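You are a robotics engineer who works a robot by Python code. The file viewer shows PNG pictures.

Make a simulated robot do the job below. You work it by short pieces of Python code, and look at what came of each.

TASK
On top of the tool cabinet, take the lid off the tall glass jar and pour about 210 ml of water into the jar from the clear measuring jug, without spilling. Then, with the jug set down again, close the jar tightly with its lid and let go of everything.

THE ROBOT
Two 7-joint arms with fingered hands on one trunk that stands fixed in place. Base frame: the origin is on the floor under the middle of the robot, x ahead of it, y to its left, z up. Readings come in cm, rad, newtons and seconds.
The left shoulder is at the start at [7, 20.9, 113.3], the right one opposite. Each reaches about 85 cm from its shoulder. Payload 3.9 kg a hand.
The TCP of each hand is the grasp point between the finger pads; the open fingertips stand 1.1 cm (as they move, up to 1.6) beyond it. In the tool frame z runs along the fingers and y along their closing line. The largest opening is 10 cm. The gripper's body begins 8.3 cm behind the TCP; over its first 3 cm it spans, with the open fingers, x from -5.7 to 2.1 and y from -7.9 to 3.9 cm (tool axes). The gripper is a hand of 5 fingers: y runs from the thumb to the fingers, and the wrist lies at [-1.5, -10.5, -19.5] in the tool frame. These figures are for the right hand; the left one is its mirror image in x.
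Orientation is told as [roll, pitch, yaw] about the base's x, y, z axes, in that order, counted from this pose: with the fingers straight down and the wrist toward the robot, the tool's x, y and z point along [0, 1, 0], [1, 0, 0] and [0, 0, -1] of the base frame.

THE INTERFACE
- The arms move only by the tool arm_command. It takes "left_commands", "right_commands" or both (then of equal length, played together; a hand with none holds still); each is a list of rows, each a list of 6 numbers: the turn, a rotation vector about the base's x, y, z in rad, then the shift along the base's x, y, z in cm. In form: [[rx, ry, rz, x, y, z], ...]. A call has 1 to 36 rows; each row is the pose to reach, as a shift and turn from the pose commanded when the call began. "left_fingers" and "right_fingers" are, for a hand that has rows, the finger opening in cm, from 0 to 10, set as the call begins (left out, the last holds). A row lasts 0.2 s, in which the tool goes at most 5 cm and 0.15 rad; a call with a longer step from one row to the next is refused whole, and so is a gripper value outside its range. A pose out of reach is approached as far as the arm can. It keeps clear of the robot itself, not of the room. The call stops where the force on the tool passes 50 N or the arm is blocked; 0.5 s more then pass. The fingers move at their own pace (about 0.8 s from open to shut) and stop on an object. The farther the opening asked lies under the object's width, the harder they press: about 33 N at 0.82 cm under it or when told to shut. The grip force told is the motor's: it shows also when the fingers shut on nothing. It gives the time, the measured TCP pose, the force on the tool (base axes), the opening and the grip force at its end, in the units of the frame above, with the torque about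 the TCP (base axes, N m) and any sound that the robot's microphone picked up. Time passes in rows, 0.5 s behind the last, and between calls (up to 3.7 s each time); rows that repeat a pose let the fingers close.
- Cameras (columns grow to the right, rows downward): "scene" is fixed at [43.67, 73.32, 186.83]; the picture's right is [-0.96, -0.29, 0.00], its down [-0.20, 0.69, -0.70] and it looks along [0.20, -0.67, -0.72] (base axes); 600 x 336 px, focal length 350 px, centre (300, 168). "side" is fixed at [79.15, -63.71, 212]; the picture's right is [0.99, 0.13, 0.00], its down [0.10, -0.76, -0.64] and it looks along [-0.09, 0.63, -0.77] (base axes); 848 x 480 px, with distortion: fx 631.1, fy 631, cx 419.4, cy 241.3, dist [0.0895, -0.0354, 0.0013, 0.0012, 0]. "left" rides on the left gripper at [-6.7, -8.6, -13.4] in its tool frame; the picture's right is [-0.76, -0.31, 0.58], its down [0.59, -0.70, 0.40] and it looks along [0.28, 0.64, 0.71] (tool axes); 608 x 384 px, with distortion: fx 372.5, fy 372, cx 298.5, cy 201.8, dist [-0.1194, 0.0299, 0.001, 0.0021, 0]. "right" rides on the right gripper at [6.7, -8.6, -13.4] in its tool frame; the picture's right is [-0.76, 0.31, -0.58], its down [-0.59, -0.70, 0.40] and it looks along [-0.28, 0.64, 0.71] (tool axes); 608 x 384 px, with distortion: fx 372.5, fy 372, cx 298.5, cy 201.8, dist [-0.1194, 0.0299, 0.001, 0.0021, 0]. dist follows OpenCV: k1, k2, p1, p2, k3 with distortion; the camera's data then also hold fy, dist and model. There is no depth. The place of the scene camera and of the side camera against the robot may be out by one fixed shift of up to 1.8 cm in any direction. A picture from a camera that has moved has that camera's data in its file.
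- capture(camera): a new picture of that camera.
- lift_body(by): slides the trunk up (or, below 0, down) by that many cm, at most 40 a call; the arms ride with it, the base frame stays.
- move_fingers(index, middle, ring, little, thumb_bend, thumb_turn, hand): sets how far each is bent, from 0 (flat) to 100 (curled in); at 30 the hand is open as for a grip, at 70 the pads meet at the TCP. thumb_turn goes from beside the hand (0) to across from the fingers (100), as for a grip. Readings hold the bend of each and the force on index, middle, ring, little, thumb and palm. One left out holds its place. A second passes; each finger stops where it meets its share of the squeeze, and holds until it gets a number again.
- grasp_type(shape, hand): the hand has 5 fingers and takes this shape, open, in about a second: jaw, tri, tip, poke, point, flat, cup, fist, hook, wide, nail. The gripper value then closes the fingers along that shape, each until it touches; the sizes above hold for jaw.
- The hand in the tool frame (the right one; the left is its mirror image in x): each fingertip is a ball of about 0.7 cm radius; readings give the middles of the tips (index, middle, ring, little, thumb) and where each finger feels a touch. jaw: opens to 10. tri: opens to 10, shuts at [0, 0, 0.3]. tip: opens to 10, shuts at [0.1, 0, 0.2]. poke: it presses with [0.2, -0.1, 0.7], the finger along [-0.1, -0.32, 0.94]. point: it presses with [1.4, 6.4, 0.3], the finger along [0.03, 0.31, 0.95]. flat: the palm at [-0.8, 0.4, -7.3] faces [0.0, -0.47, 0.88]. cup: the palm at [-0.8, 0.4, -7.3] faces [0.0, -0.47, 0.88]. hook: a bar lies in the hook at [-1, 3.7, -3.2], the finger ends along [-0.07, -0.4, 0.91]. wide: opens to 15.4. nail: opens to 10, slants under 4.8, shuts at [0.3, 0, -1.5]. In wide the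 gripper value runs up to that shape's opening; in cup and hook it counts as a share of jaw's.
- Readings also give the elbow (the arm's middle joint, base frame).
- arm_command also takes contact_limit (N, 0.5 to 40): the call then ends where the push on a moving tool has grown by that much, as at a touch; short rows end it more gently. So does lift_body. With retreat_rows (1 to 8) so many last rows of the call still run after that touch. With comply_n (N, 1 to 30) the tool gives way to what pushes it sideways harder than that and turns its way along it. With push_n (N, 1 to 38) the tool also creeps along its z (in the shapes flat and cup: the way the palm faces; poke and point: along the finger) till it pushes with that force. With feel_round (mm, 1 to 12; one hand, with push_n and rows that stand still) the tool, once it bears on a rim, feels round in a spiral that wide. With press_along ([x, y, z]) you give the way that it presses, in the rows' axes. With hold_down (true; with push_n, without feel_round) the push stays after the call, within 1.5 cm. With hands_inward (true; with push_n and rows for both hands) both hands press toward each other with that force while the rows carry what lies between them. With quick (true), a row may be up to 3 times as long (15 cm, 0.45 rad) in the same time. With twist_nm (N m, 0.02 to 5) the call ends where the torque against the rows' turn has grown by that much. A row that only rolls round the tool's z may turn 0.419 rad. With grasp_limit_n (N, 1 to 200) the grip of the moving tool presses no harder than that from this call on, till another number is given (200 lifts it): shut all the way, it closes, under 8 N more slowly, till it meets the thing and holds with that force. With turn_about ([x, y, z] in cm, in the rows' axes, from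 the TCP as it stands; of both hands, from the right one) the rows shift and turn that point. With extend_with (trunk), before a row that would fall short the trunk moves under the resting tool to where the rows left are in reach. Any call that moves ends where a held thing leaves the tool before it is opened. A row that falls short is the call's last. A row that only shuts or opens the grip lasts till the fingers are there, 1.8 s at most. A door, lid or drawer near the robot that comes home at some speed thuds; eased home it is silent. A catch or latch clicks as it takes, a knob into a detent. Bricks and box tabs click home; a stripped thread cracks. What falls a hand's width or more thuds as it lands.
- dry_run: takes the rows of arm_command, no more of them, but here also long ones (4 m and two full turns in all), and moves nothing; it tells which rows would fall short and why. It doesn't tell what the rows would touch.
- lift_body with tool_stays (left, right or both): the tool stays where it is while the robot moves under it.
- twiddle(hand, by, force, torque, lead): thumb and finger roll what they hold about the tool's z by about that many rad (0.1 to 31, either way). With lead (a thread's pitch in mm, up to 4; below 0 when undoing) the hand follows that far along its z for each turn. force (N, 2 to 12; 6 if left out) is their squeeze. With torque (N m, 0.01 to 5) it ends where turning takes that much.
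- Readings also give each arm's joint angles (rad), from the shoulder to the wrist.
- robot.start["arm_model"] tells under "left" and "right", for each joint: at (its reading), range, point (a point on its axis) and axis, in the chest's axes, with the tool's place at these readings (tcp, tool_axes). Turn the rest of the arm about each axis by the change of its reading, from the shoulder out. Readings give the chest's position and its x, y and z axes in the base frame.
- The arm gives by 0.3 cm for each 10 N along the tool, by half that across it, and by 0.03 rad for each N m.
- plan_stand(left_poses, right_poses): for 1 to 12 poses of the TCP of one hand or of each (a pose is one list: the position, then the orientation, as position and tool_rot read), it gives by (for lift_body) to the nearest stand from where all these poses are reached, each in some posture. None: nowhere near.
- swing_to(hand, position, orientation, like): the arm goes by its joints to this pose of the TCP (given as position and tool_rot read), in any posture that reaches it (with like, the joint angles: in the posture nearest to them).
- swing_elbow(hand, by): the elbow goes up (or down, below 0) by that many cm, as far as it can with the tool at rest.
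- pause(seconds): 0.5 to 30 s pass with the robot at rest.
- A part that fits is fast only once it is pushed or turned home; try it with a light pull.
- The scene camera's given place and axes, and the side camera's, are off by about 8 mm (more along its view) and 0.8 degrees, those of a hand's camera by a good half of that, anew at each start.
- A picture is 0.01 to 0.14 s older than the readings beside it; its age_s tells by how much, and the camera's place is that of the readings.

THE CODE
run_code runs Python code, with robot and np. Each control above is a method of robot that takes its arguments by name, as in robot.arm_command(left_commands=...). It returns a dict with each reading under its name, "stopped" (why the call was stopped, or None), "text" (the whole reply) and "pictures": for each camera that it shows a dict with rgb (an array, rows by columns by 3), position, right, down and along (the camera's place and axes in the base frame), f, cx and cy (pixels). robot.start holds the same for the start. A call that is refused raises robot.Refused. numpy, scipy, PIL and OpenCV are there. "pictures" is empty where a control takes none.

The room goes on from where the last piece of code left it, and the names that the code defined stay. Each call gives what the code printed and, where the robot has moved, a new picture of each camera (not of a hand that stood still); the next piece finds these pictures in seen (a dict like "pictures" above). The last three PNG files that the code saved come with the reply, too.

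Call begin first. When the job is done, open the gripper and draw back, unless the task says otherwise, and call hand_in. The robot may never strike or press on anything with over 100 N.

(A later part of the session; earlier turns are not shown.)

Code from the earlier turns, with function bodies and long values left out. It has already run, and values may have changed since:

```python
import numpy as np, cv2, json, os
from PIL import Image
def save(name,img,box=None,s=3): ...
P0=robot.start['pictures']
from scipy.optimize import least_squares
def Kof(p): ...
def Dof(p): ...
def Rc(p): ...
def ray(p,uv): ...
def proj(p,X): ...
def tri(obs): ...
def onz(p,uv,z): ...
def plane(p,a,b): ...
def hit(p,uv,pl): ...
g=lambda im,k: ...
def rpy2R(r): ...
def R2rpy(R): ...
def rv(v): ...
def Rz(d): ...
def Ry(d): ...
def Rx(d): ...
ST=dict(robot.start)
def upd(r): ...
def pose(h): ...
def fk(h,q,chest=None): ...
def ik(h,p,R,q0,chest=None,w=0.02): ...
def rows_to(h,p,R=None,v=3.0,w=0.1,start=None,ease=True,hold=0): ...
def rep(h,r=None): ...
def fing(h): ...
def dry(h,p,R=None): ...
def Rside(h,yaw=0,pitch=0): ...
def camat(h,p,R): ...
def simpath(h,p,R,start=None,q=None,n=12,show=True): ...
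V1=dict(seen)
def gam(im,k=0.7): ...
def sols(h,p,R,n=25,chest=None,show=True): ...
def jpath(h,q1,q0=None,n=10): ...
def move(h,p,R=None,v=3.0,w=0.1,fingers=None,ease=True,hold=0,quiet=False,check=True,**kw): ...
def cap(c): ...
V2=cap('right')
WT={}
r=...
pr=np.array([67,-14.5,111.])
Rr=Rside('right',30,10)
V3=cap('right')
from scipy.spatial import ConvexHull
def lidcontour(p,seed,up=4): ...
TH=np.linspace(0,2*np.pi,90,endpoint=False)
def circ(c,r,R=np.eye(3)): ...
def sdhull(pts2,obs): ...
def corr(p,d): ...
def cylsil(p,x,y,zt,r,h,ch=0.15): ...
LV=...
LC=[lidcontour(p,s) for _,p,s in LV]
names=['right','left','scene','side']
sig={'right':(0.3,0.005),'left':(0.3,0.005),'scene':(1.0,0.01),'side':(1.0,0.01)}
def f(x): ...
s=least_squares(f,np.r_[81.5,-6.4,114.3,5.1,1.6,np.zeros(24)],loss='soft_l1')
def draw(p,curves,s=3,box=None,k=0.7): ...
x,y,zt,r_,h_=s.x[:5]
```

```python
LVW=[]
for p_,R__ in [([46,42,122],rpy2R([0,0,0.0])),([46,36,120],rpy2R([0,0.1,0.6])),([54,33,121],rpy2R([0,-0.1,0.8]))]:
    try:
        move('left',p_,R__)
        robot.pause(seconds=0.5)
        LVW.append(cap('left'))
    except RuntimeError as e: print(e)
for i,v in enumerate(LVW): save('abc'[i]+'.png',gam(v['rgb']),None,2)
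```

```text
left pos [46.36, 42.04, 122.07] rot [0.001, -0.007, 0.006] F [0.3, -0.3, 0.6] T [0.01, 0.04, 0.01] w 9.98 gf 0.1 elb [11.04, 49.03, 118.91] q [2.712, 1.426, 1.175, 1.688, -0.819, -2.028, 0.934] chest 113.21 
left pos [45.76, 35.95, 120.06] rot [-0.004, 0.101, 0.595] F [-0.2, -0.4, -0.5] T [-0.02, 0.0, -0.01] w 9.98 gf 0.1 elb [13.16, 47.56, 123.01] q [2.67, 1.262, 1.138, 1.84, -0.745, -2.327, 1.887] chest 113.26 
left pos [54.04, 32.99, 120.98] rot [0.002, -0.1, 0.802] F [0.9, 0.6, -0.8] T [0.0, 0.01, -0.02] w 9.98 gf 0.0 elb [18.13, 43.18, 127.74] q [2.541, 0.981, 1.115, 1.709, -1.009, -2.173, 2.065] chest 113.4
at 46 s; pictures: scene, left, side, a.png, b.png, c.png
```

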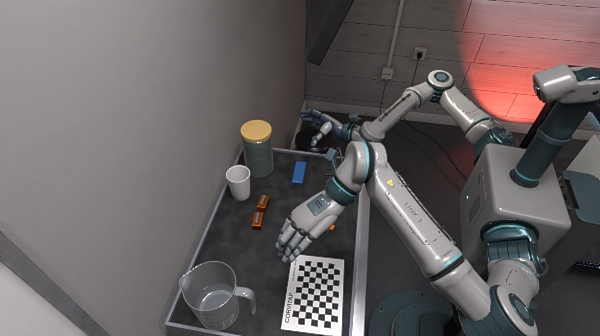

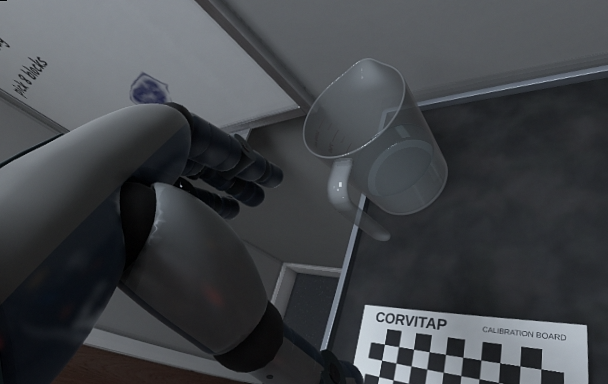

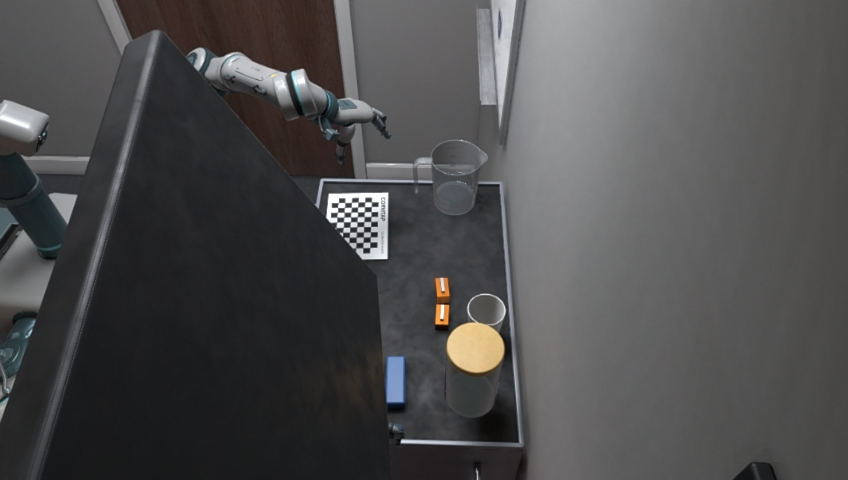

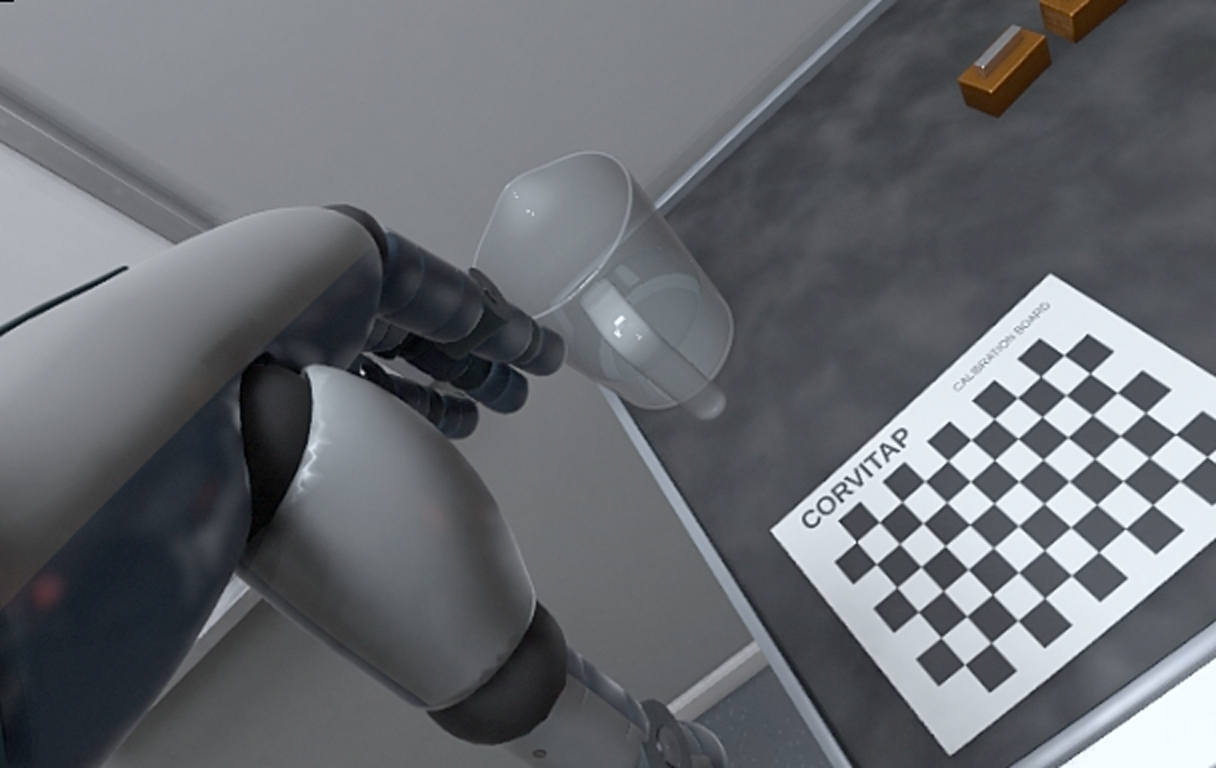

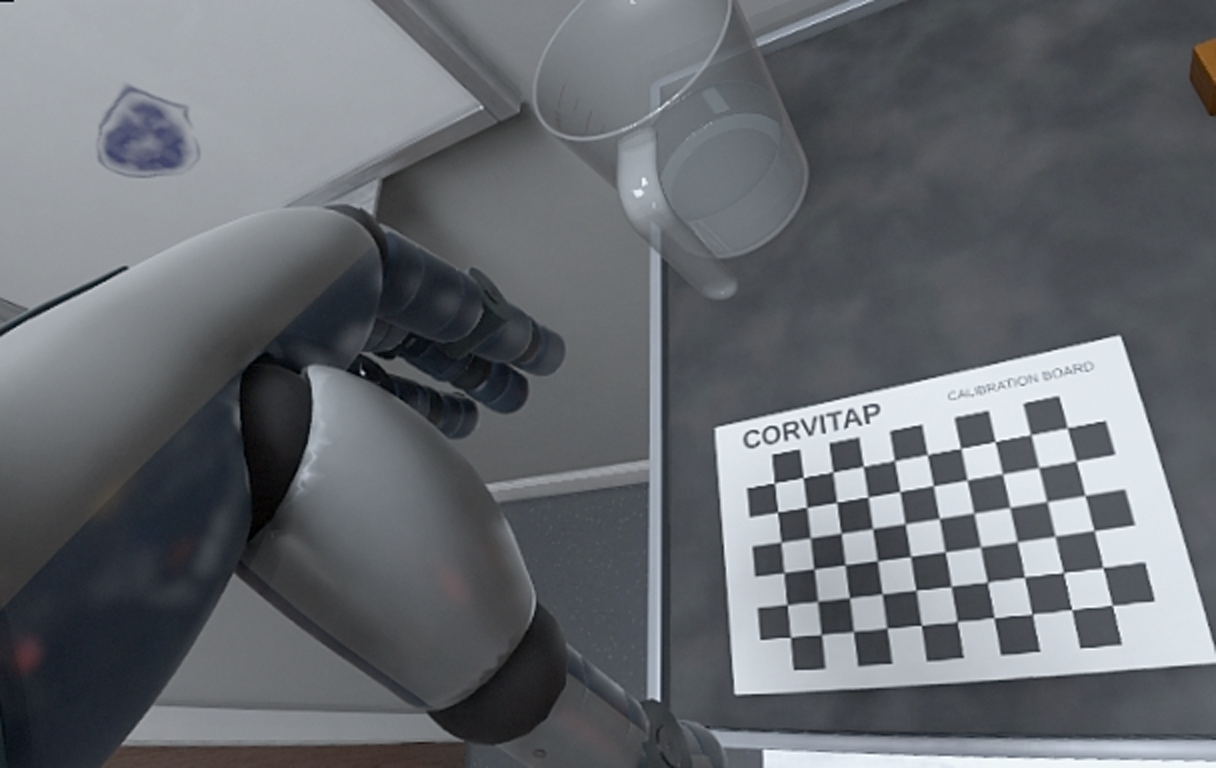

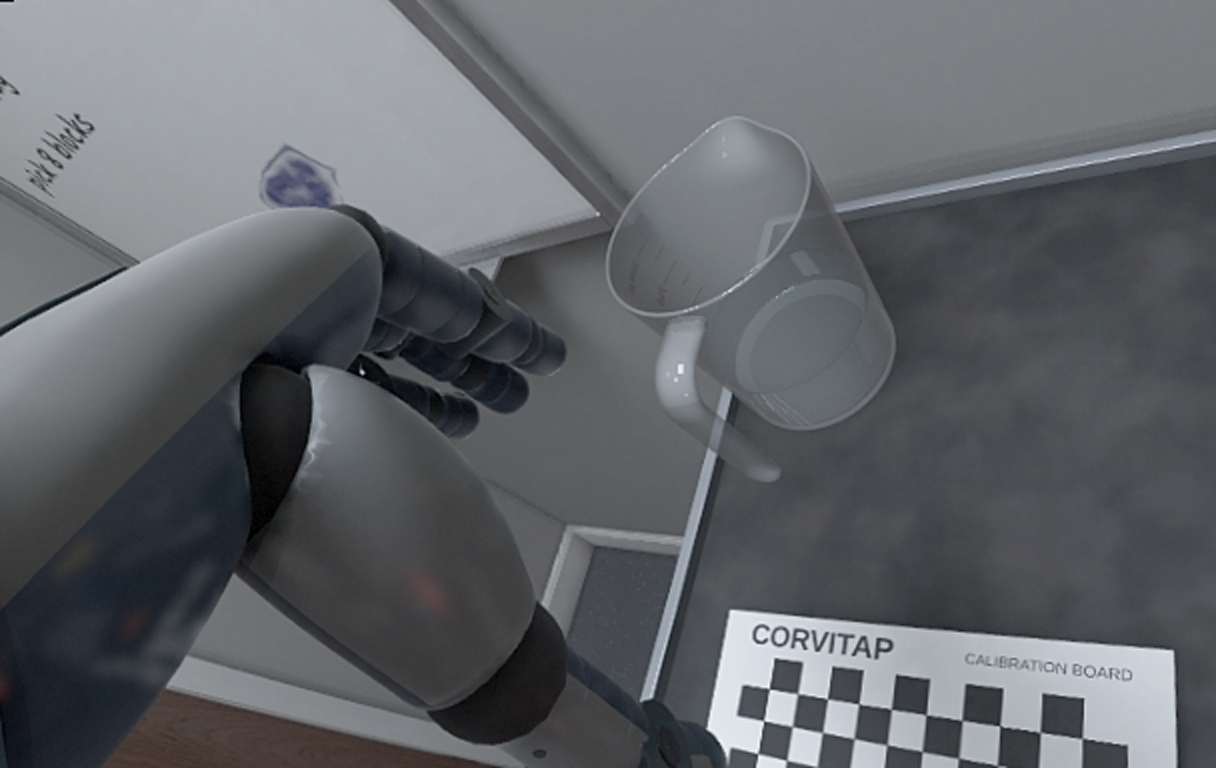

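```python
SC=cap('scene');SD=cap('side')
def gray(p): return cv2.cvtColor(p['rgb'],cv2.COLOR_RGB2GRAY)
ok,cs=cv2.findChessboardCornersSB(gray(LVW[1]),(10,6),flags=cv2.CALIB_CB_ACCURACY|cv2.CALIB_CB_EXHAUSTIVE);print(ok)
cs=cs.reshape(-1,2)
W3=np.array([onz(LVW[1],u,96.5) for u in cs]);print(W3[[0,9,50,59]])
ij=np.array([(i,j) for j in range(6) for i in range(10)],float)
def undist(p,uv): return cv2.undistortPoints(np.array(uv,float).reshape(-1,1,2),Kof(p),Dof(p))[:,0]
def redist(p,n): return cv2.projectPoints(np.c_[n,np.ones(len(n))],np.zeros(3),np.zeros(3),Kof(p),Dof(p))[0][:,0]
paper=np.array([onz(LVW[1],u,96.5) for u in [(357.5,213.5),(559.5,167.3),(367.3,347)]])
def findcorners(p,anchor3,anchor_uv,win,valid=None):
    u=proj(p,W3)+(np.array(anchor_uv)-proj(p,anchor3)[0])
    g_=gray(p);H,W=g_.shape;up=3
    G=cv2.resize(g_,None,fx=up,fy=up,interpolation=cv2.INTER_CUBIC)
    m=(u[:,0]>8)&(u[:,0]<W-8)&(u[:,1]>8)&(u[:,1]<H-8)
    if valid is not None: m&=valid(u)
    c=((u[m]+.5)*up-.5).astype(np.float32).reshape(-1,1,2)
    c=(cv2.cornerSubPix(G,c,(win*up,win*up),(-1,-1),(3,50,1e-3))[:,0]+.5)/up-.5
    idx=np.where(m)[0]
    if len(idx)>=6:
        Hh,inl=cv2.findHomography(ij[idx],undist(p,c)*p['f'],cv2.RANSAC,0.7);k=inl[:,0]>0;idx,c=idx[k],c[k]
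    return idx,c
OBS=[('left',LVW[1],np.arange(60),cs)]
for n,p,a3,auv,win,val in [('left',LVW[0],paper[0],(385.5,265),5,None),('left',LVW[2],paper[1],(586.5,325),5,None),('left',P0['left'],paper[1],(483,272),4,None),
     ('scene',SC,paper[0],(281,329),2,None),('side',SD,paper[0],(388,192.5),2,lambda u:(u[:,1]-215)<(u[:,0]-330)*1.1)]:
    idx,c=findcorners(p,a3,auv,win,val);OBS.append((n,p,idx,c));print(n,len(idx),np.abs(c-proj(p,W3[idx])).mean(0))
PTS={'B':[('left',LVW[1],(559.5,167.3)),('left',LVW[0],(524.5,137)),('right',P0['right'],(49.3,80.8)),('side',SD,(387.7,259)),('scene',P0['scene'],(292.5,254))],
     'FR':[('side',SD,(522.5,445)),('right',P0['right'],(308.5,135.5)),('right',V2,(256,234.5)),('right',V3,(296,270.5))]}
LV2=LV+[]
def board(b):
    c,s_=np.cos(b[3]),np.sin(b[3]);return np.c_[b[0]+b[4]*(c*ij[:,0]-s_*sgn*ij[:,1]),b[1]+b[4]*(s_*ij[:,0]+c*sgn*ij[:,1]),np.full(60,b[2])]
e1=W3[9]-W3[0];e2=W3[50]-W3[0];sgn=np.sign(np.cross(e1,e2)[2])
def f(x):
    D={n:x[5+6*i:11+6*i] for i,n in enumerate(names)};out=[]
    for (n,p,_),c in zip(LV,LC): out.append(0.25*sdhull(cylsil(corr(p,D[n]),*x[:5]),c))
    B=board(x[29:34])
    for n,p,idx,c in OBS: out.append(0.3*(proj(corr(p,D[n]),B[idx])-c).ravel())
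    for k,(nm,ob) in enumerate(PTS.items()):
        for n,p,uv in ob: out.append(0.7*(proj(corr(p,D[n]),x[34+3*k:37+3*k])[0]-uv))
    out.append([10*(x[36]-x[31])])
    for n in names: out+= [D[n][:3]/sig[n][0],D[n][3:]/sig[n][1]]
    return np.concatenate(out)
x0=np.r_[s.x,W3[0],np.arctan2(e1[1],e1[0]),np.linalg.norm(e1)/9,paper[1],92,-16,97]
s2=least_squares(f,x0,loss='soft_l1');X=s2.x
print('lid',X[:5]);print(X[5:29].reshape(4,6));print('board',X[29:34],X[34:])
CAL={n:X[5+6*i:11+6*i] for i,n in enumerate(names)}
for n,p,idx,c in OBS: print(n,(proj(corr(p,CAL[n]),board(X[29:34])[idx])-c).mean(0))
```

```text
True
[[53.282 40.889 96.5  ]
 [55.58  26.575 96.5  ]
 [45.203 39.565 96.5  ]
 [47.518 25.259 96.5  ]]
left 59 [2.602 6.089]
left 16 [0.566 1.373]
left 35 [1.409 3.801]
scene 60 [2.102 4.316]
side 47 [1.831 5.232]
lid [ 81.061  -7.286 113.811   4.977   1.513]
[[-0.118  0.277 -0.163  0.007  0.001  0.   ]
 [ 0.258  0.48  -0.392  0.002 -0.009 -0.002]
 [ 0.575  0.327  0.469  0.004 -0.008  0.001]
 [-0.382  0.688 -0.005  0.007  0.    -0.004]]
board [52.601 40.119 96.475 -1.414  1.614] [ 59.381  23.224  96.443  91.403 -16.611  96.567]
left [ 0.36  -0.194]
left [-0.216  0.299]
left [-0.803  0.431]
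left [ 0.193 -0.165]
scene [0.026 0.   ]
side [0.108 0.067]
at 46 s; pictures: none, as the robot has not moved
```

```python
def cc(n,p): return corr(p,CAL[n])
def un(pts,box,s): return (np.array(pts,float)+.5)/s-.5+np.array(box)
l1,l2,l3,l0=cc('left',V1['left']),cc('left',LVW[1]),cc('left',LVW[2]),cc('left',LVW[0]);sc,sd=cc('scene',SC),cc('side',SD)
rim=[(l1,un([(315,220),(330,160),(400,102),(500,86),(340,305),(410,378),(500,440),(600,482),(700,505),(800,511),(900,487)],(300,130),5)),
(l3,un([(608,265),(620,298),(665,316),(720,300),(770,256),(803,205),(625,213)],(0,0),2)),
(l2,un([(534,95),(545,125),(580,139),(630,128),(680,95),(715,50),(548,45)],(0,0),2)),
(sc,un([(440,113),(540,127),(620,195),(658,290),(650,400),(590,490),(500,565),(380,605),(280,600)],(170,250),10)),
(sd,un([(265,270),(300,185),(400,118),(520,100),(290,360),(400,435),(520,455)],(405,130),10))]
bot=[(l1,un([(218,730),(240,810),(300,880),(400,942),(480,958),(560,947),(610,918)],(300,130),5)),
(l3,un([(770,421),(805,430),(850,415),(885,380),(895,345)],(0,0),2)),(l2,un([(720,257),(760,245),(795,212),(808,175)],(0,0),2)),
(sd,un([(300,750),(380,825),(500,852),(620,825),(690,750)],(405,130),10))]
wat=[(l1,un([(285,670),(350,750),(450,805),(560,826),(650,815),(735,680),(700,585),(620,510),(540,470)],(300,130),5)),
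(sc,un([(500,328),(400,350),(300,450),(260,550),(600,355)],(170,250),10))]
def fitc(obs,x0):
    s=least_squares(lambda x:np.concatenate([sdhull(proj(p,circ(x[:3],x[3])),u) for p,u in obs]),x0);return s.x,np.sqrt(np.mean(s.fun**2))
RIM=fitc(rim,[73,44,111,5.7]);print('rim',RIM);print('bot',fitc(bot,[73,44,96.5,5]));print('wat',fitc(wat,[73,44,101,5]))
print('spout',tri([(l3,un((737,117),(0,0),2)),(sc,un((95,325),(170,250),10)),(sd,un((830,275),(405,130),10)),(l0,un((508,185),(0,0),2))]))
print('handle end',tri([(l1,un((135,865),(300,130),5)),(l3,un((768,472),(0,0),2)),(l2,un((722,287),(0,0),2)),(l0,un((710,403),(0,0),2)),(sc,un((835,630),(170,250),10)),(sd,un((117,618),(405,130),10))]))
print('handle root',tri([(l1,un((392,410),(300,130),5)),(l3,un((685,322),(0,0),2)),(l0,un((594,293),(0,0),2)),(sc,un((660,410),(170,250),10)),(sd,un((270,308),(405,130),10))]))
hp=plane(l0,un((710,403),(0,0),2),un((594,293),(0,0),2))
for u in [(87,360),(123,360),(95,500),(131,500),(100,600),(133,600),(275,450)]: 
    o,d=ray(sd,un(u,(405,130),10)); n=np.array([-np.sin(.09),np.cos(.09),0]);c=n@RIM[0][:3];P=o+d*(c-n@o)/(n@d);print(u,P,np.linalg.norm((P-RIM[0][:3])[:2]))
```

```text
rim (array([ 72.673,  43.893, 110.314,   5.886]), np.float64(0.6039305379588122))
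bot (array([72.837, 43.91 , 95.966,  5.065]), np.float64(0.4427178909752427))
wat (array([ 72.692,  43.778, 100.981,   5.049]), np.float64(0.44105138345952605))
spout (array([ 80.039,  44.947, 109.98 ]), [0.43, 0.34, 0.3, 0.18])
handle end (array([63.679, 42.806, 98.978]), [0.24, 0.09, 0.13, 0.4, 0.39, 0.13])
handle root (array([ 66.962,  43.155, 109.366]), [0.04, 0.07, 0.05, 0.29, 0.22])
(87, 360) [ 62.857  43.007 107.428] 9.855368152274503
(123, 360) [ 63.706  43.084 107.461] 9.003450790675569
(95, 500) [ 63.004  43.021 102.775] 9.708052519327106
(131, 500) [ 63.873  43.099 102.81 ] 8.835359696990562
(100, 600) [63.096 43.029 99.308] 9.616021539319695
(133, 600) [63.907 43.102 99.342] 8.801875203069308
(275, 450) [ 67.321  43.41  104.632] 5.373386894314306
at 46 s; pictures: none, as the robot has not moved
```

```python
def toolcam(h): return corr(camat(h,np.zeros(3),np.eye(3)),CAL[h])
tr=toolcam('right')
print(proj(tr,[[0.58,5.46,-0.05],[-1.1,5.69,0.33],[-2.81,5.73,0.03]]))
for nm,uv,x in [('PIP',(348,150),1.3),('MCP',(418,130),0.8),('tip',(322,178),0.6),('thumbIP',(261,378),1.0),('thumbMCP',(338,345),0),('thumbCMC',(460,230),0)]:
    print(nm,hit(tr,uv,(np.array([1.,0,0]),x)))
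move('left',[48,38,118],Rside('left',-61,10))
r=upd(robot.grasp_type(shape='hook',hand='left'));fing('left');print(r['left_grip_width'])
ims=[cap('left')['rgb']];sds=[cap('side')['rgb']];scs=[cap('scene')['rgb']]
for o in [6,3,0]:
    r=upd(robot.arm_command(left_commands=[[0]*6]*3,left_fingers=o));print(o,r['left_grip_width']);fing('left')
    ims.append(cap('left')['rgb']);sds.append(cap('side')['rgb']);scs.append(cap('scene')['rgb'])
save('a.png',gam(np.vstack([np.hstack(ims[:2]),np.hstack(ims[2:])])),None,1.2)
u=proj(sd,pose('left')[0])[0].astype(int);print(u)
save('b.png',gam(np.hstack([i[max(0,u[1]-70):u[1]+30,u[0]-50:u[0]+50] for i in sds])),None,4)
u=proj(sc,pose('left')[0])[0].astype(int);print(u)
save('c.png',gam(np.hstack([i[u[1]-40:u[1]+60,u[0]-50:u[0]+50] for i in scs])),None,4)
```

```text
[[322.677 177.695]
 [341.214 195.679]
 [365.917 210.499]]
PIP [ 1.3    4.753 -3.133]
MCP [ 0.8    3.41  -7.061]
tip [ 0.6    5.435 -0.026]
thumbIP [ 1.    -5.909 -2.296]
thumbMCP [ 0.    -4.519 -4.391]
thumbCMC [ 0.    -1.71  -8.485]
left pos [47.86, 38.06, 118.05] rot [-1.399, -0.002, 0.504] F [0.2, -0.6, -0.7] T [0.07, 0.04, -0.03] w 9.98 gf 0.1 elb [1.85, 46.41, 100.19] q [2.653, 2.155, 1.056, 2.07, -1.007, -1.025, 1.276] chest 113.4 
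left bend [47.0, 37.0, 42.0, 55.0, 74.0, 12.0] forces [0.0, 0.0, 0.0, 0.1, 0.0, 0.1] tips [[-0.76, 4.16, -0.89], [1.04, 4.94, -0.26], [2.9, 4.47, -0.79], [4.74, 3.26, -2.22], [-4.9, 4.83, -4.12]]
4.03
6 2.38
left bend [73.0, 69.0, 71.0, 76.0, 72.0, 13.0] forces [0.0, 0.1, 0.0, 0.1, 0.0, 0.0] tips [[-0.69, 1.74, -1.63], [0.99, 1.94, -0.97], [2.66, 1.5, -1.48], [4.32, 0.92, -2.9], [-4.93, 4.81, -3.88]]
3 1.24
left bend [83.0, 80.0, 81.0, 84.0, 70.0, 13.0] forces [0.1, 0.1, 0.0, 0.1, 0.1, 0.0] tips [[-0.65, 0.4, -2.55], [1.0, 0.54, -2.11], [2.57, 0.02, -2.6], [4.2, -0.2, -3.69], [-4.99, 4.78, -3.86]]
0 0.01
left bend [99.0, 97.0, 96.0, 95.0, 74.0, 13.0] forces [0.0, 0.0, 0.0, 0.1, 0.1, 0.1] tips [[-0.59, -1.05, -4.63], [0.9, -1.14, -4.35], [2.63, -1.31, -4.66], [4.17, -1.19, -5.13], [-4.39, 5.01, -4.04]]
[342 139]
[323 274]
at 56 s; pictures: scene, left, side, a.png, b.png, c.png
```

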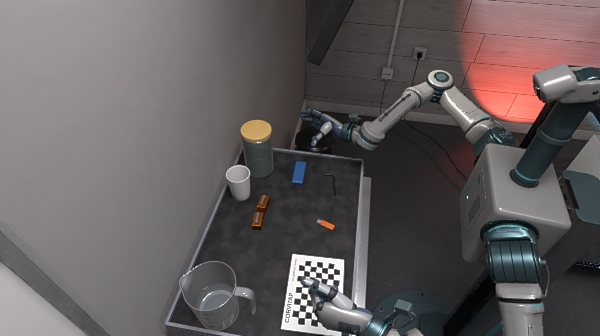

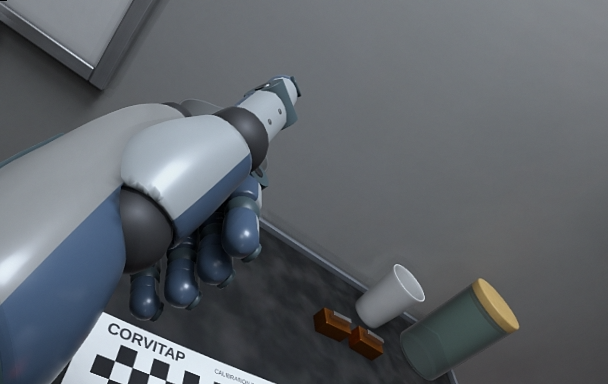

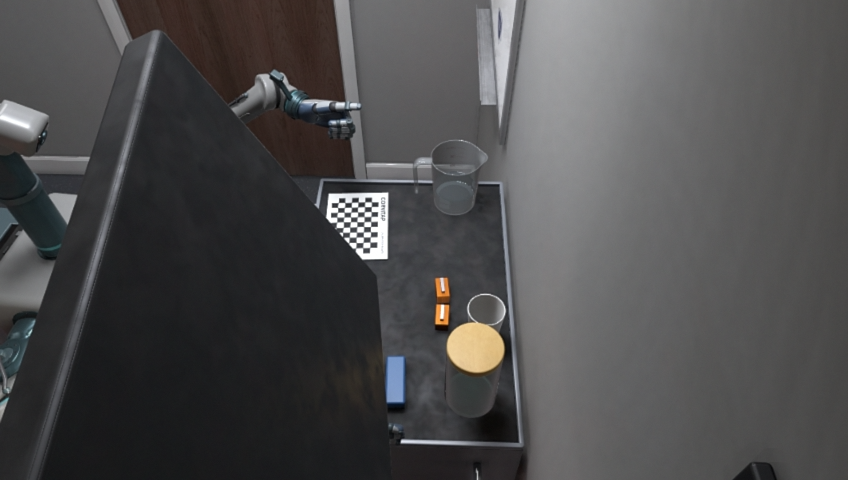

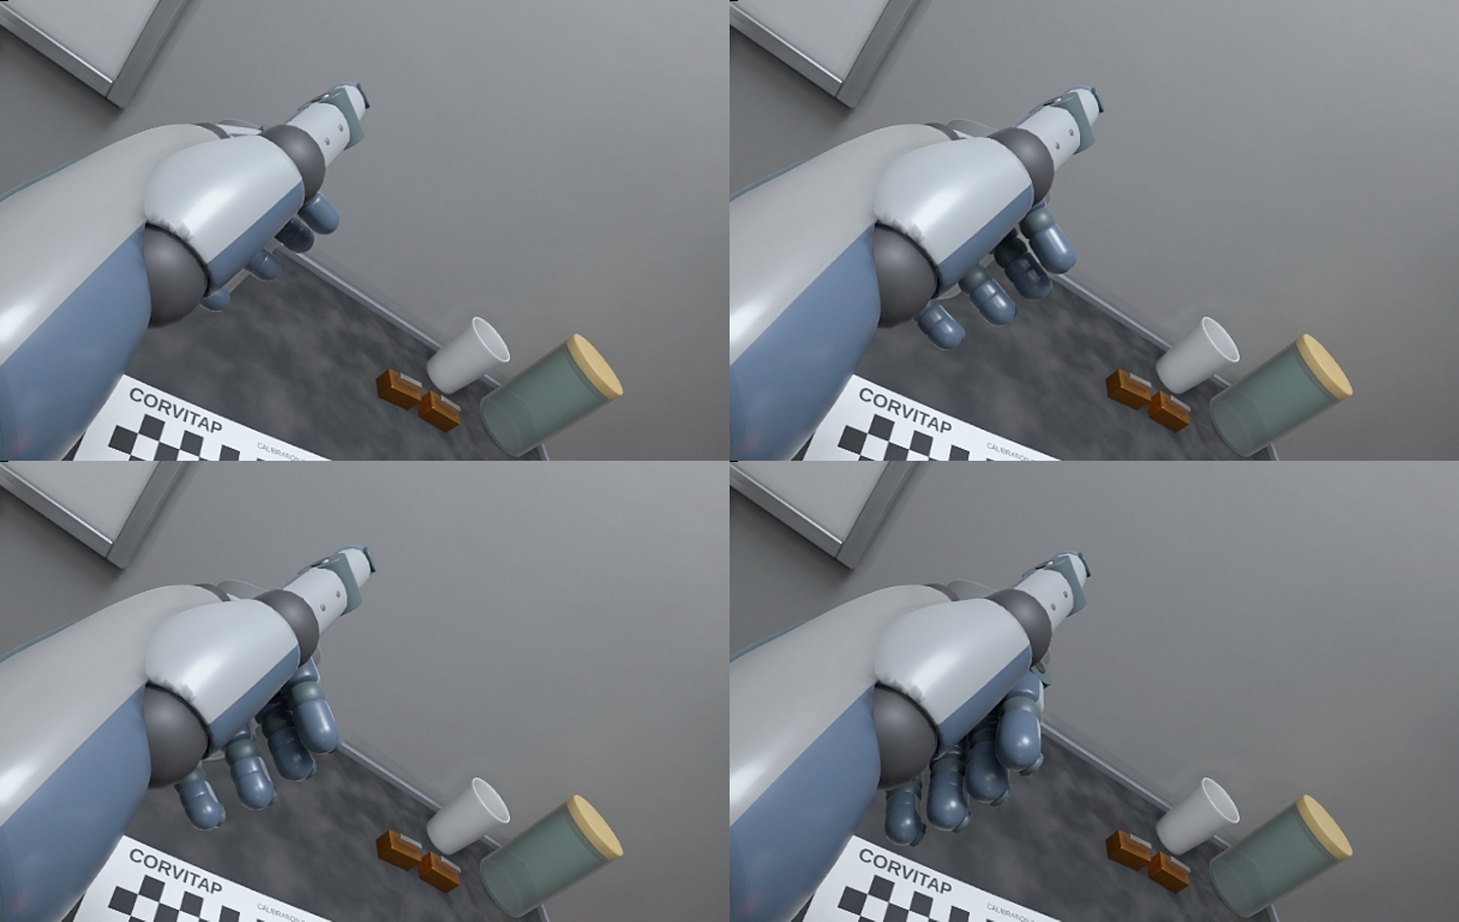

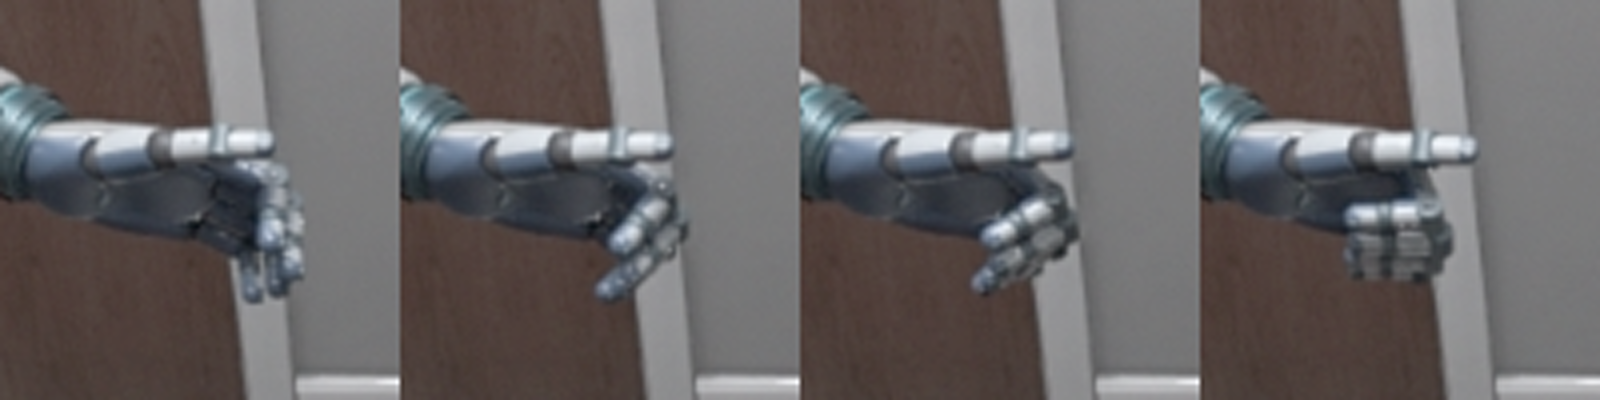

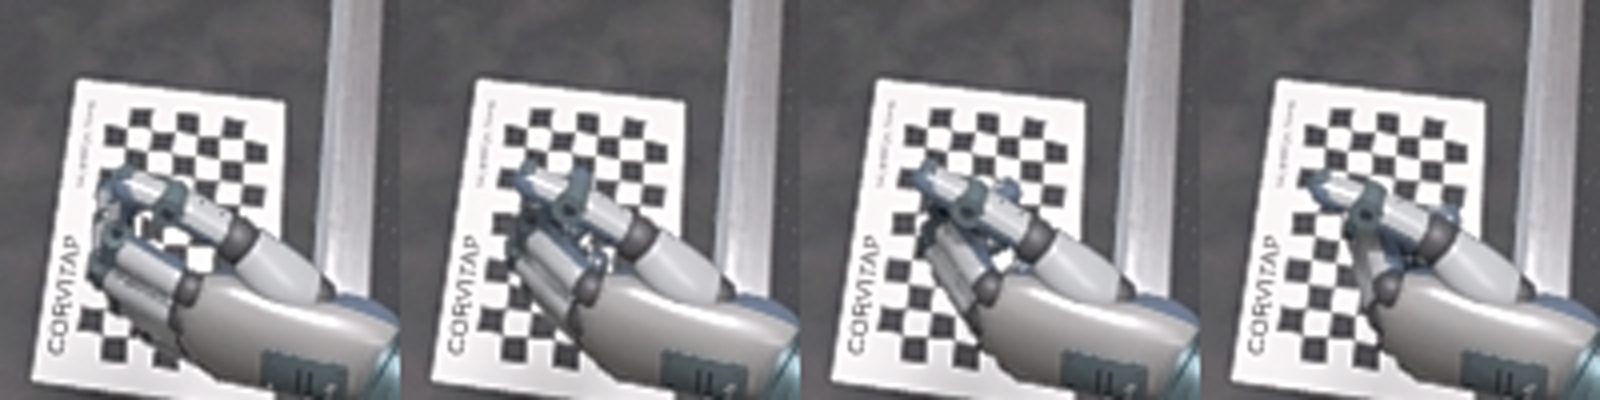

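```python
r0=cc('right',P0['right']);lf0=cc('left',P0['left']);s0=cc('scene',P0['scene'])
print('usb tip',onz(r0,(101,152),96.8),'usb end',onz(r0,(66,168),96.8))
print('blue',[onz(r0,u,96.3).round(1) for u in [(194,172),(243,202)]],tri([(r0,(205,153.5)),(sd,(404.5,357))]),tri([(r0,(251.5,183)),(sd,(405,403))]))
print('key',[onz(r0,u,96.4).round(1) for u in [(150,218),(203,240),(208,223)]])
print('sharp',[onz(lf0,u,96.3).round(1) for u in [(474,187),(511,156),(460,177),(540,134)]], tri([(lf0,(477,160)),(sd,(442.7,285))]))
print('cup',tri([(sd,(486.3,309.5)),(s0,(238,174)),(r0,(231,55)),(lf0,(489,53))]))
JAR0=np.array([81.06,-7.29]);ZT=96.2
Rg=Rside('right',35,5);pg=np.r_[JAR0,106.5]+0.2*Rg[:,2]
pre=pg-9*Rg[:,2]
print(pre)
move('left',[48,38,122],rpy2R([0,0,-0.2]))
move('right',pre,Rg,v=2)
V4=cap('right');p=cc('right',V4)
Image.fromarray(draw(p,[circ([*JAR0,113.8],4.98),circ([*JAR0,112.3],4.98),circ([*JAR0,106.5],4.98)],2)).save('a.png')
```

```text
usb tip [55.486  9.539 96.8  ] usb end [49.965 11.033 96.8  ]
blue [array([64. , -2.9, 96.3]), array([ 65.7, -12.8,  96.3])] (array([67.309, -2.269, 97.891]), [0.06, 0.06]) (array([ 68.901, -11.924,  97.945]), [0.15, 0.15])
key [array([52.2, -2.4, 96.4]), array([ 54.8, -10.9,  96.4]), array([57.8, -9.9, 96.4])]
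sharp [array([70.8, 17.9, 96.3]), array([71.9, 11.1, 96.3]), array([73.5, 18.6, 96.3]), array([72.5,  6.1, 96.3])] (array([72.993, 15.553, 98.852]), [0.11, 0.11])
cup (array([ 82.579,   6.029, 105.506]), [0.11, 0.16, 0.07, 0.2])
[ 73.879 -12.318 107.267]
left pos [48.19, 37.98, 122.02] rot [0.003, 0.007, -0.201] F [-0.2, 0.3, 0.0] T [0.01, 0.0, 0.0] w 0.0 gf 32.8 elb [12.55, 48.49, 120.6] q [2.628, 1.344, 1.199, 1.649, -0.742, -1.918, 0.749] chest 113.09 
right pos [73.89, -12.43, 107.28] rot [1.485, -0.001, -0.959] F [0.1, -0.6, 0.0] T [-0.01, 0.0, 0.01] w 15.43 gf 0.1 elb [29.47, -39.14, 115.59] q [1.716, 0.777, 1.236, 1.716, -0.321, 1.112, -0.103] chest 113.09
at 63 s; pictures: scene, right, left, side, a.png
```

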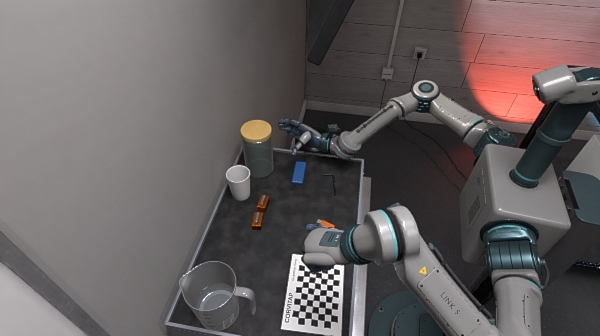

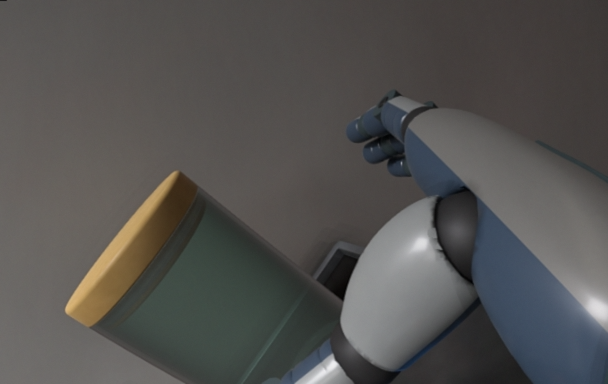

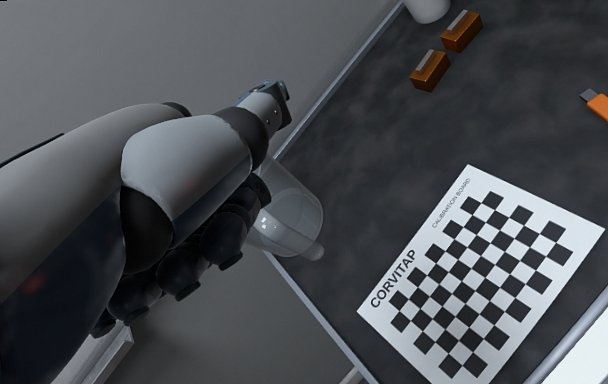

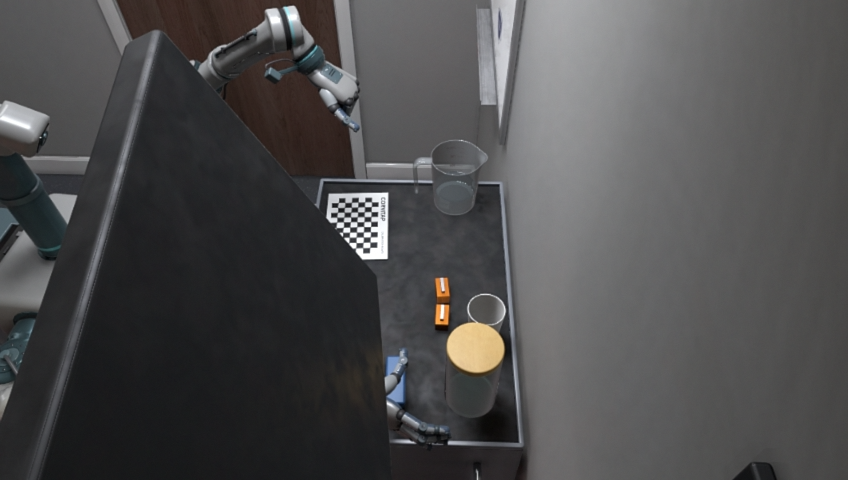

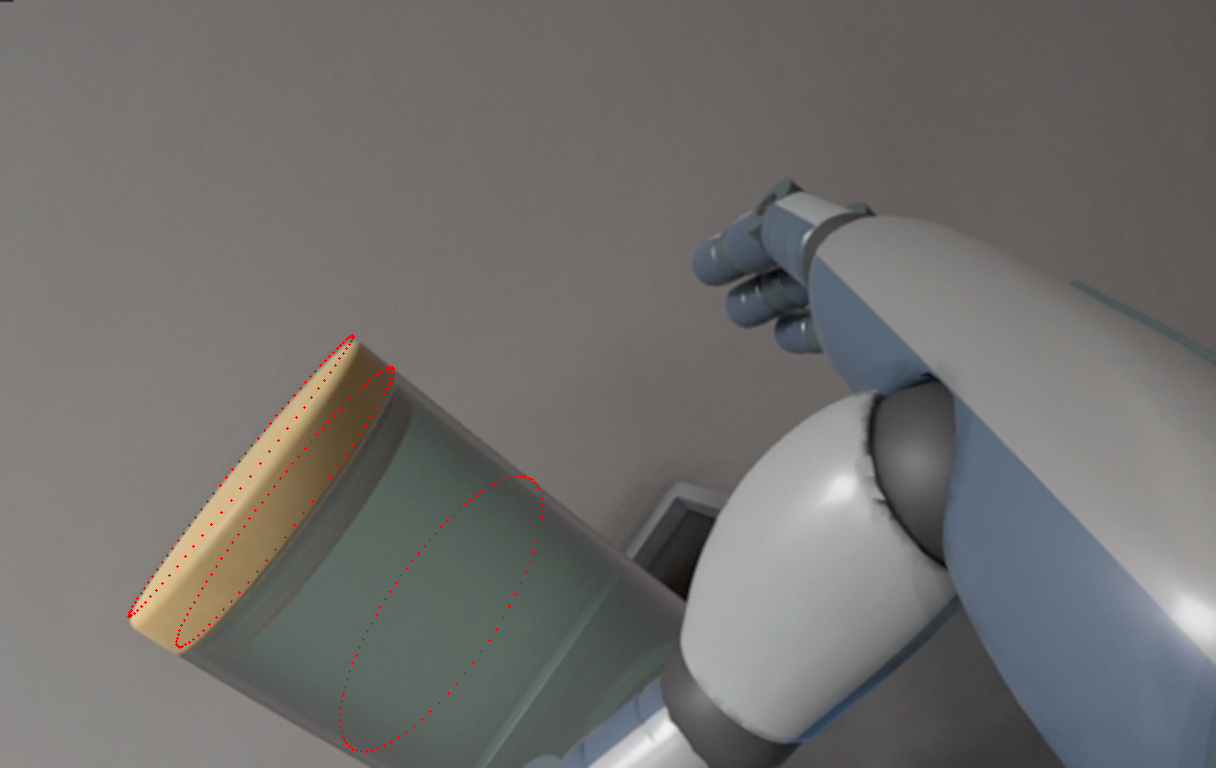

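```python
r=move('right',pg,Rg,v=1.0,contact_limit=3);fing('right')
if not r['stopped']:
    r=upd(robot.arm_command(right_commands=[[0]*6]*4,right_fingers=11.5));fing('right')
    r=upd(robot.arm_command(right_commands=[[0]*6]*8,right_fingers=0,grasp_limit_n=6))
    print('\n'.join(l for l in r['text'].split('\n') if not l.startswith('left')))
```

```text
right pos [81.06, -7.01, 106.52] rot [1.483, -0.001, -0.959] F [-0.4, 0.0, -0.1] T [-0.01, -0.02, 0.03] w 15.43 gf 0.0 elb [34.08, -31.56, 114.15] q [1.604, 0.468, 1.311, 1.285, -0.271, 0.981, -0.073] chest 113.84 
right bend [11.0, 13.0, 9.0, 0.0, 0.0, 100.0] forces [0.0, 0.0, 0.0, 0.1, 0.1, 0.0] tips [[0.6, 8.2, -2.0], [-1.14, 8.34, -1.62], [-2.72, 8.53, -2.02], [-4.68, 7.52, -4.37], [-0.07, -8.46, -1.4]]
right bend [27.0, 26.0, 25.0, 20.0, 2.0, 100.0] forces [0.0, 0.1, 0.1, 0.0, 0.0, 0.0] tips [[0.62, 6.31, -0.45], [-1.15, 6.53, -0.08], [-2.76, 6.61, -0.37], [-4.28, 6.06, -2.53], [0.02, -6.47, -0.09]]
time_s: 71.3
right_position: [81.04, -7.05, 106.54]
right_tool_rot: [1.482, 0.0, -0.96]
right_ft_force: [0.8, -0.9, 0.6]
right_mean force: [0.08, -0.64, 0.23]
right_ft_torque: [0.04, -0.01, -0.03]
right_grip_width: 9.82
right_finger_force: 5.9
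right_shape: wide
right_bend: [29.0, 34.0, 31.0, 36.0, 28.0, 98.0]
right_finger forces: [5.2, 1.2, 0.0, 0.7, 6.5, 0.0]
right_fingertips: [[0.56, 5.68, -0.05], [-1.09, 5.17, 0.44], [-2.74, 5.7, 0.11], [-4.3, 4.81, -1.76], [0.04, -5.81, 0.34]]
right_touch: [[0.68, 4.64, -1.29], [-1.05, 4.68, 0.36], -, [-4.41, 3.67, -2.8], [0.06, -5.24, -0.12]]
right_joint angles: [1.604, 0.468, 1.311, 1.285, -0.271, 0.983, -0.075]
right_elbow: [34.03, -31.16, 114.17]
right joints allow a turn about the tool's z of: [2.269, -1.92]
trunk travel left (down, up): [-78.1, 5.9]
chest position: [0.02, -0.05, 113.84]
chest axes: [[1.0, 0.0, 0.0001], [0.0, 1.0, 0.0001], [-0.0001, -0.0001, 1.0]]
at 71 s; pictures: scene, right, side
```

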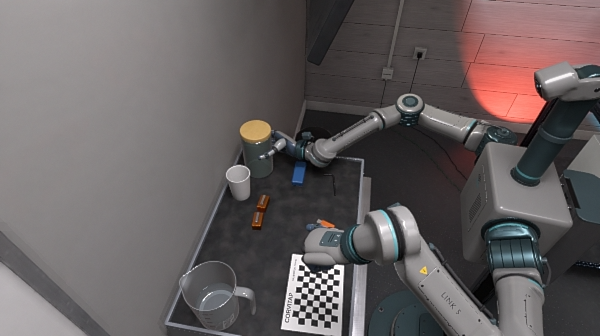

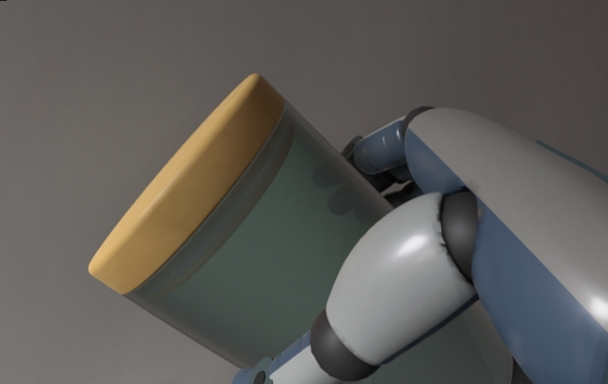

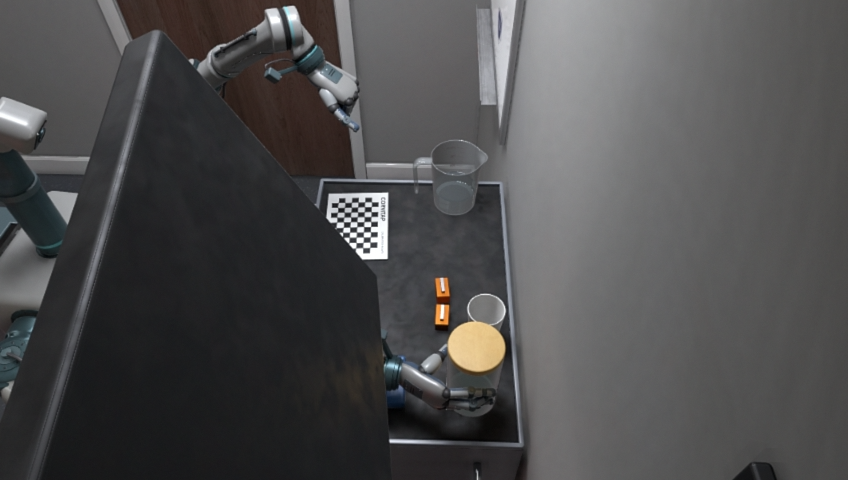

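```python
def lines(r,h):
    o='right' if h=='left' else 'left'
    print('\n'.join(l for l in r['text'].split('\n') if not l.startswith((o,'chest','trunk',h+'_joint',h+'_shape',h+' joints',h+'_elbow'))))
def fitlid(views,x0,tilt=False,r=4.98,h=1.51):
    Cs=[(p,lidcontour(p,proj(p,np.array(x0[:3])-[0,0,0.5])[0] if sd_ is None else sd_)) for p,sd_ in views]
    def sil(p,x):
        R=rv([x[3],x[4],0]) if tilt else np.eye(3);n=R[:,2];c=np.array(x[:3])
        return proj(p,np.r_[circ(c,r-.15,R),circ(c-.15*n,r,R),circ(c-h*n,r,R)])
    s=least_squares(lambda x:np.concatenate([sdhull(sil(p,x),c) for p,c in Cs]),np.r_[x0[:3],0,0] if tilt else np.array(x0[:3],float),loss='cauchy',f_scale=1.0)
    return s.x,np.median(np.abs(s.fun))
r=upd(robot.arm_command(right_commands=[[0]*6]*8,right_fingers=0,grasp_limit_n=25));lines(r,'right')
print(fitlid([(cc('right',cap('right')),None)],[*JAR0,113.8],True))
r=upd(robot.arm_command(right_commands=[[0,0,0,0,0,z] for z in [.3,.6,.9,1.2,1.2,1.2,1.2,1.2,1.2,1.2]]));lines(r,'right')
print(fitlid([(cc('right',cap('right')),None)],[*JAR0,115],True))
```

```text
time_s: 73.0
right_position: [81.02, -7.04, 106.55]
right_tool_rot: [1.483, -0.001, -0.959]
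right_ft_force: [0.0, -0.8, 0.2]
right_mean force: [-0.39, -0.8, 0.32]
right_ft_torque: [-0.04, -0.04, 0.02]
right_grip_width: 9.66
right_finger_force: 25.0
right_bend: [31.0, 35.0, 33.0, 37.0, 31.0, 98.0]
right_finger forces: [14.2, 7.0, 1.4, 2.4, 24.2, 0.0]
right_fingertips: [[0.58, 5.49, -0.01], [-1.04, 5.1, 0.4], [-2.72, 5.38, 0.1], [-4.32, 4.66, -1.68], [0.03, -5.62, 0.33]]
right_touch: [[0.61, 4.58, -1.21], [-1.14, 4.55, 0.35], [-2.77, 4.63, -0.86], [-4.42, 3.6, -2.83], [-0.01, -5.21, 0.23]]
(array([ 81.113,  -7.024, 113.698,   0.001,   0.   ]), np.float64(0.13571226369234068))
time_s: 75.9
right_position: [81.11, -7.0, 107.91]
right_tool_rot: [1.481, 0.001, -0.959]
right_ft_force: [0.5, -0.5, -4.7]
right_mean force: [-0.19, -0.06, -4.14]
right_ft_torque: [0.01, -0.01, -0.01]
right_grip_width: 9.66
right_finger_force: 25.9
right_bend: [30.0, 35.0, 32.0, 37.0, 31.0, 98.0]
right_finger forces: [14.2, 6.6, 1.9, 2.7, 25.3, 0.1]
right_fingertips: [[0.49, 5.57, 0.04], [-1.04, 5.1, 0.4], [-2.8, 5.39, 0.11], [-4.32, 4.66, -1.68], [-0.12, -5.61, 0.28]]
right_touch: [[0.68, 4.62, -1.12], [-1.13, 4.64, 0.43], [-2.73, 4.48, -1.07], [-4.36, 3.74, -2.76], [-0.06, -5.18, 0.29]]
(array([ 81.239,  -6.87 , 114.931,  -0.005,   0.007]), np.float64(0.10800030249600923))
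at 76 s; pictures: scene, right, side
```

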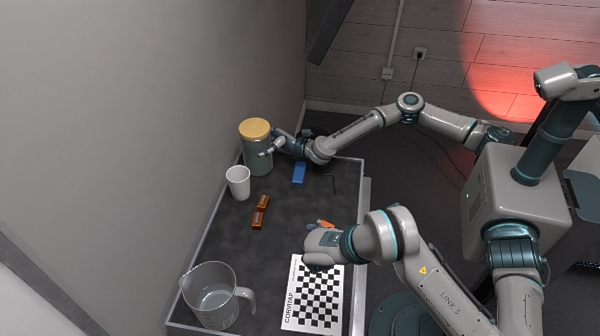

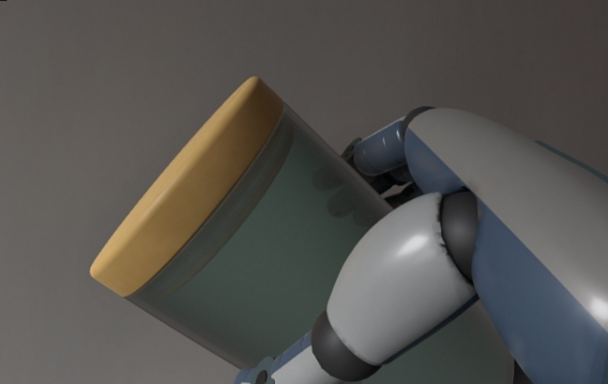

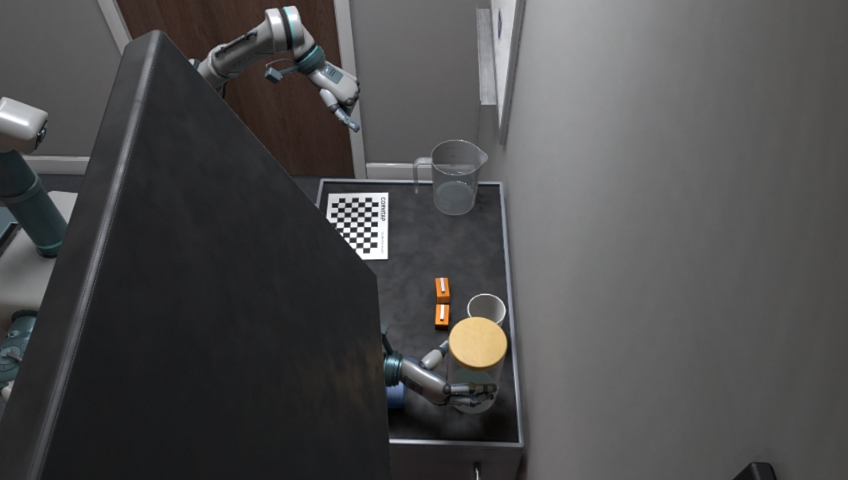

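```python
def weigh(h,t=10):
    r=upd(robot.pause(seconds=t));print(h,'mean force',r[h+'_mean force'],'t',r['time_s']);return np.array(r[h+'_mean force'])
move('right',[81.05,-7.04,111.5],Rg,v=1.5)
WJ0=weigh('right',20)
RW=Rside('right',55,5);W=np.array([63.3,8.5])
move('right',[71,-4,111.5],Rside('right',42,5),v=2)
move('right',[*W,111.5],RW,v=2)
move('right',[*W,107.8],RW,v=1.5)
fing('right')
print(fitlid([(cc('right',cap('right')),None)],[*W,115],True))
```

```text
right pos [80.99, -7.04, 111.31] rot [1.481, 0.001, -0.959] F [0.3, 0.0, -4.5] T [-0.03, -0.02, 0.0] w 9.7 gf 24.4 elb [33.56, -31.54, 116.53] q [1.696, 0.482, 1.318, 1.314, -0.15, 0.979, -0.166] chest 113.77 
right mean force [0.0, -0.01, -4.29] t 97.2
right pos [70.89, -3.99, 111.69] rot [1.488, -0.002, -0.838] F [-0.2, -0.2, -4.7] T [-0.03, -0.02, 0.02] w 9.81 gf 24.6 elb [30.7, -37.1, 117.53] q [1.775, 0.689, 1.279, 1.791, -0.244, 1.15, -0.18] chest 113.74 
right pos [63.31, 8.32, 111.36] rot [1.483, -0.001, -0.614] F [0.2, -0.8, -4.8] T [0.0, -0.01, 0.01] w 9.81 gf 24.8 elb [32.73, -33.2, 118.35] q [1.778, 0.534, 1.3, 1.906, -0.26, 1.201, -0.178] chest 113.74 
right pos [63.42, 8.48, 107.85] rot [1.483, -0.003, -0.614] F [-0.6, -0.6, -4.4] T [0.0, -0.02, -0.04] w 9.81 gf 25.3 elb [33.37, -32.65, 116.02] q [1.684, 0.518, 1.285, 1.883, -0.379, 1.218, -0.141] chest 114.18 
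right bend [30.0, 35.0, 34.0, 31.0, 30.0, 98.0] forces [12.2, 8.5, 5.0, 0.0, 26.0, 0.0] tips [[0.51, 5.48, 0.02], [-1.14, 5.11, 0.51], [-2.78, 5.2, 0.14], [-4.33, 5.4, -2.18], [-0.12, -5.61, 0.28]]
(array([ 63.532,   8.723, 114.906,  -0.018,   0.023]), np.float64(0.10647698236526537))
at 103 s; pictures: scene, right, side
```

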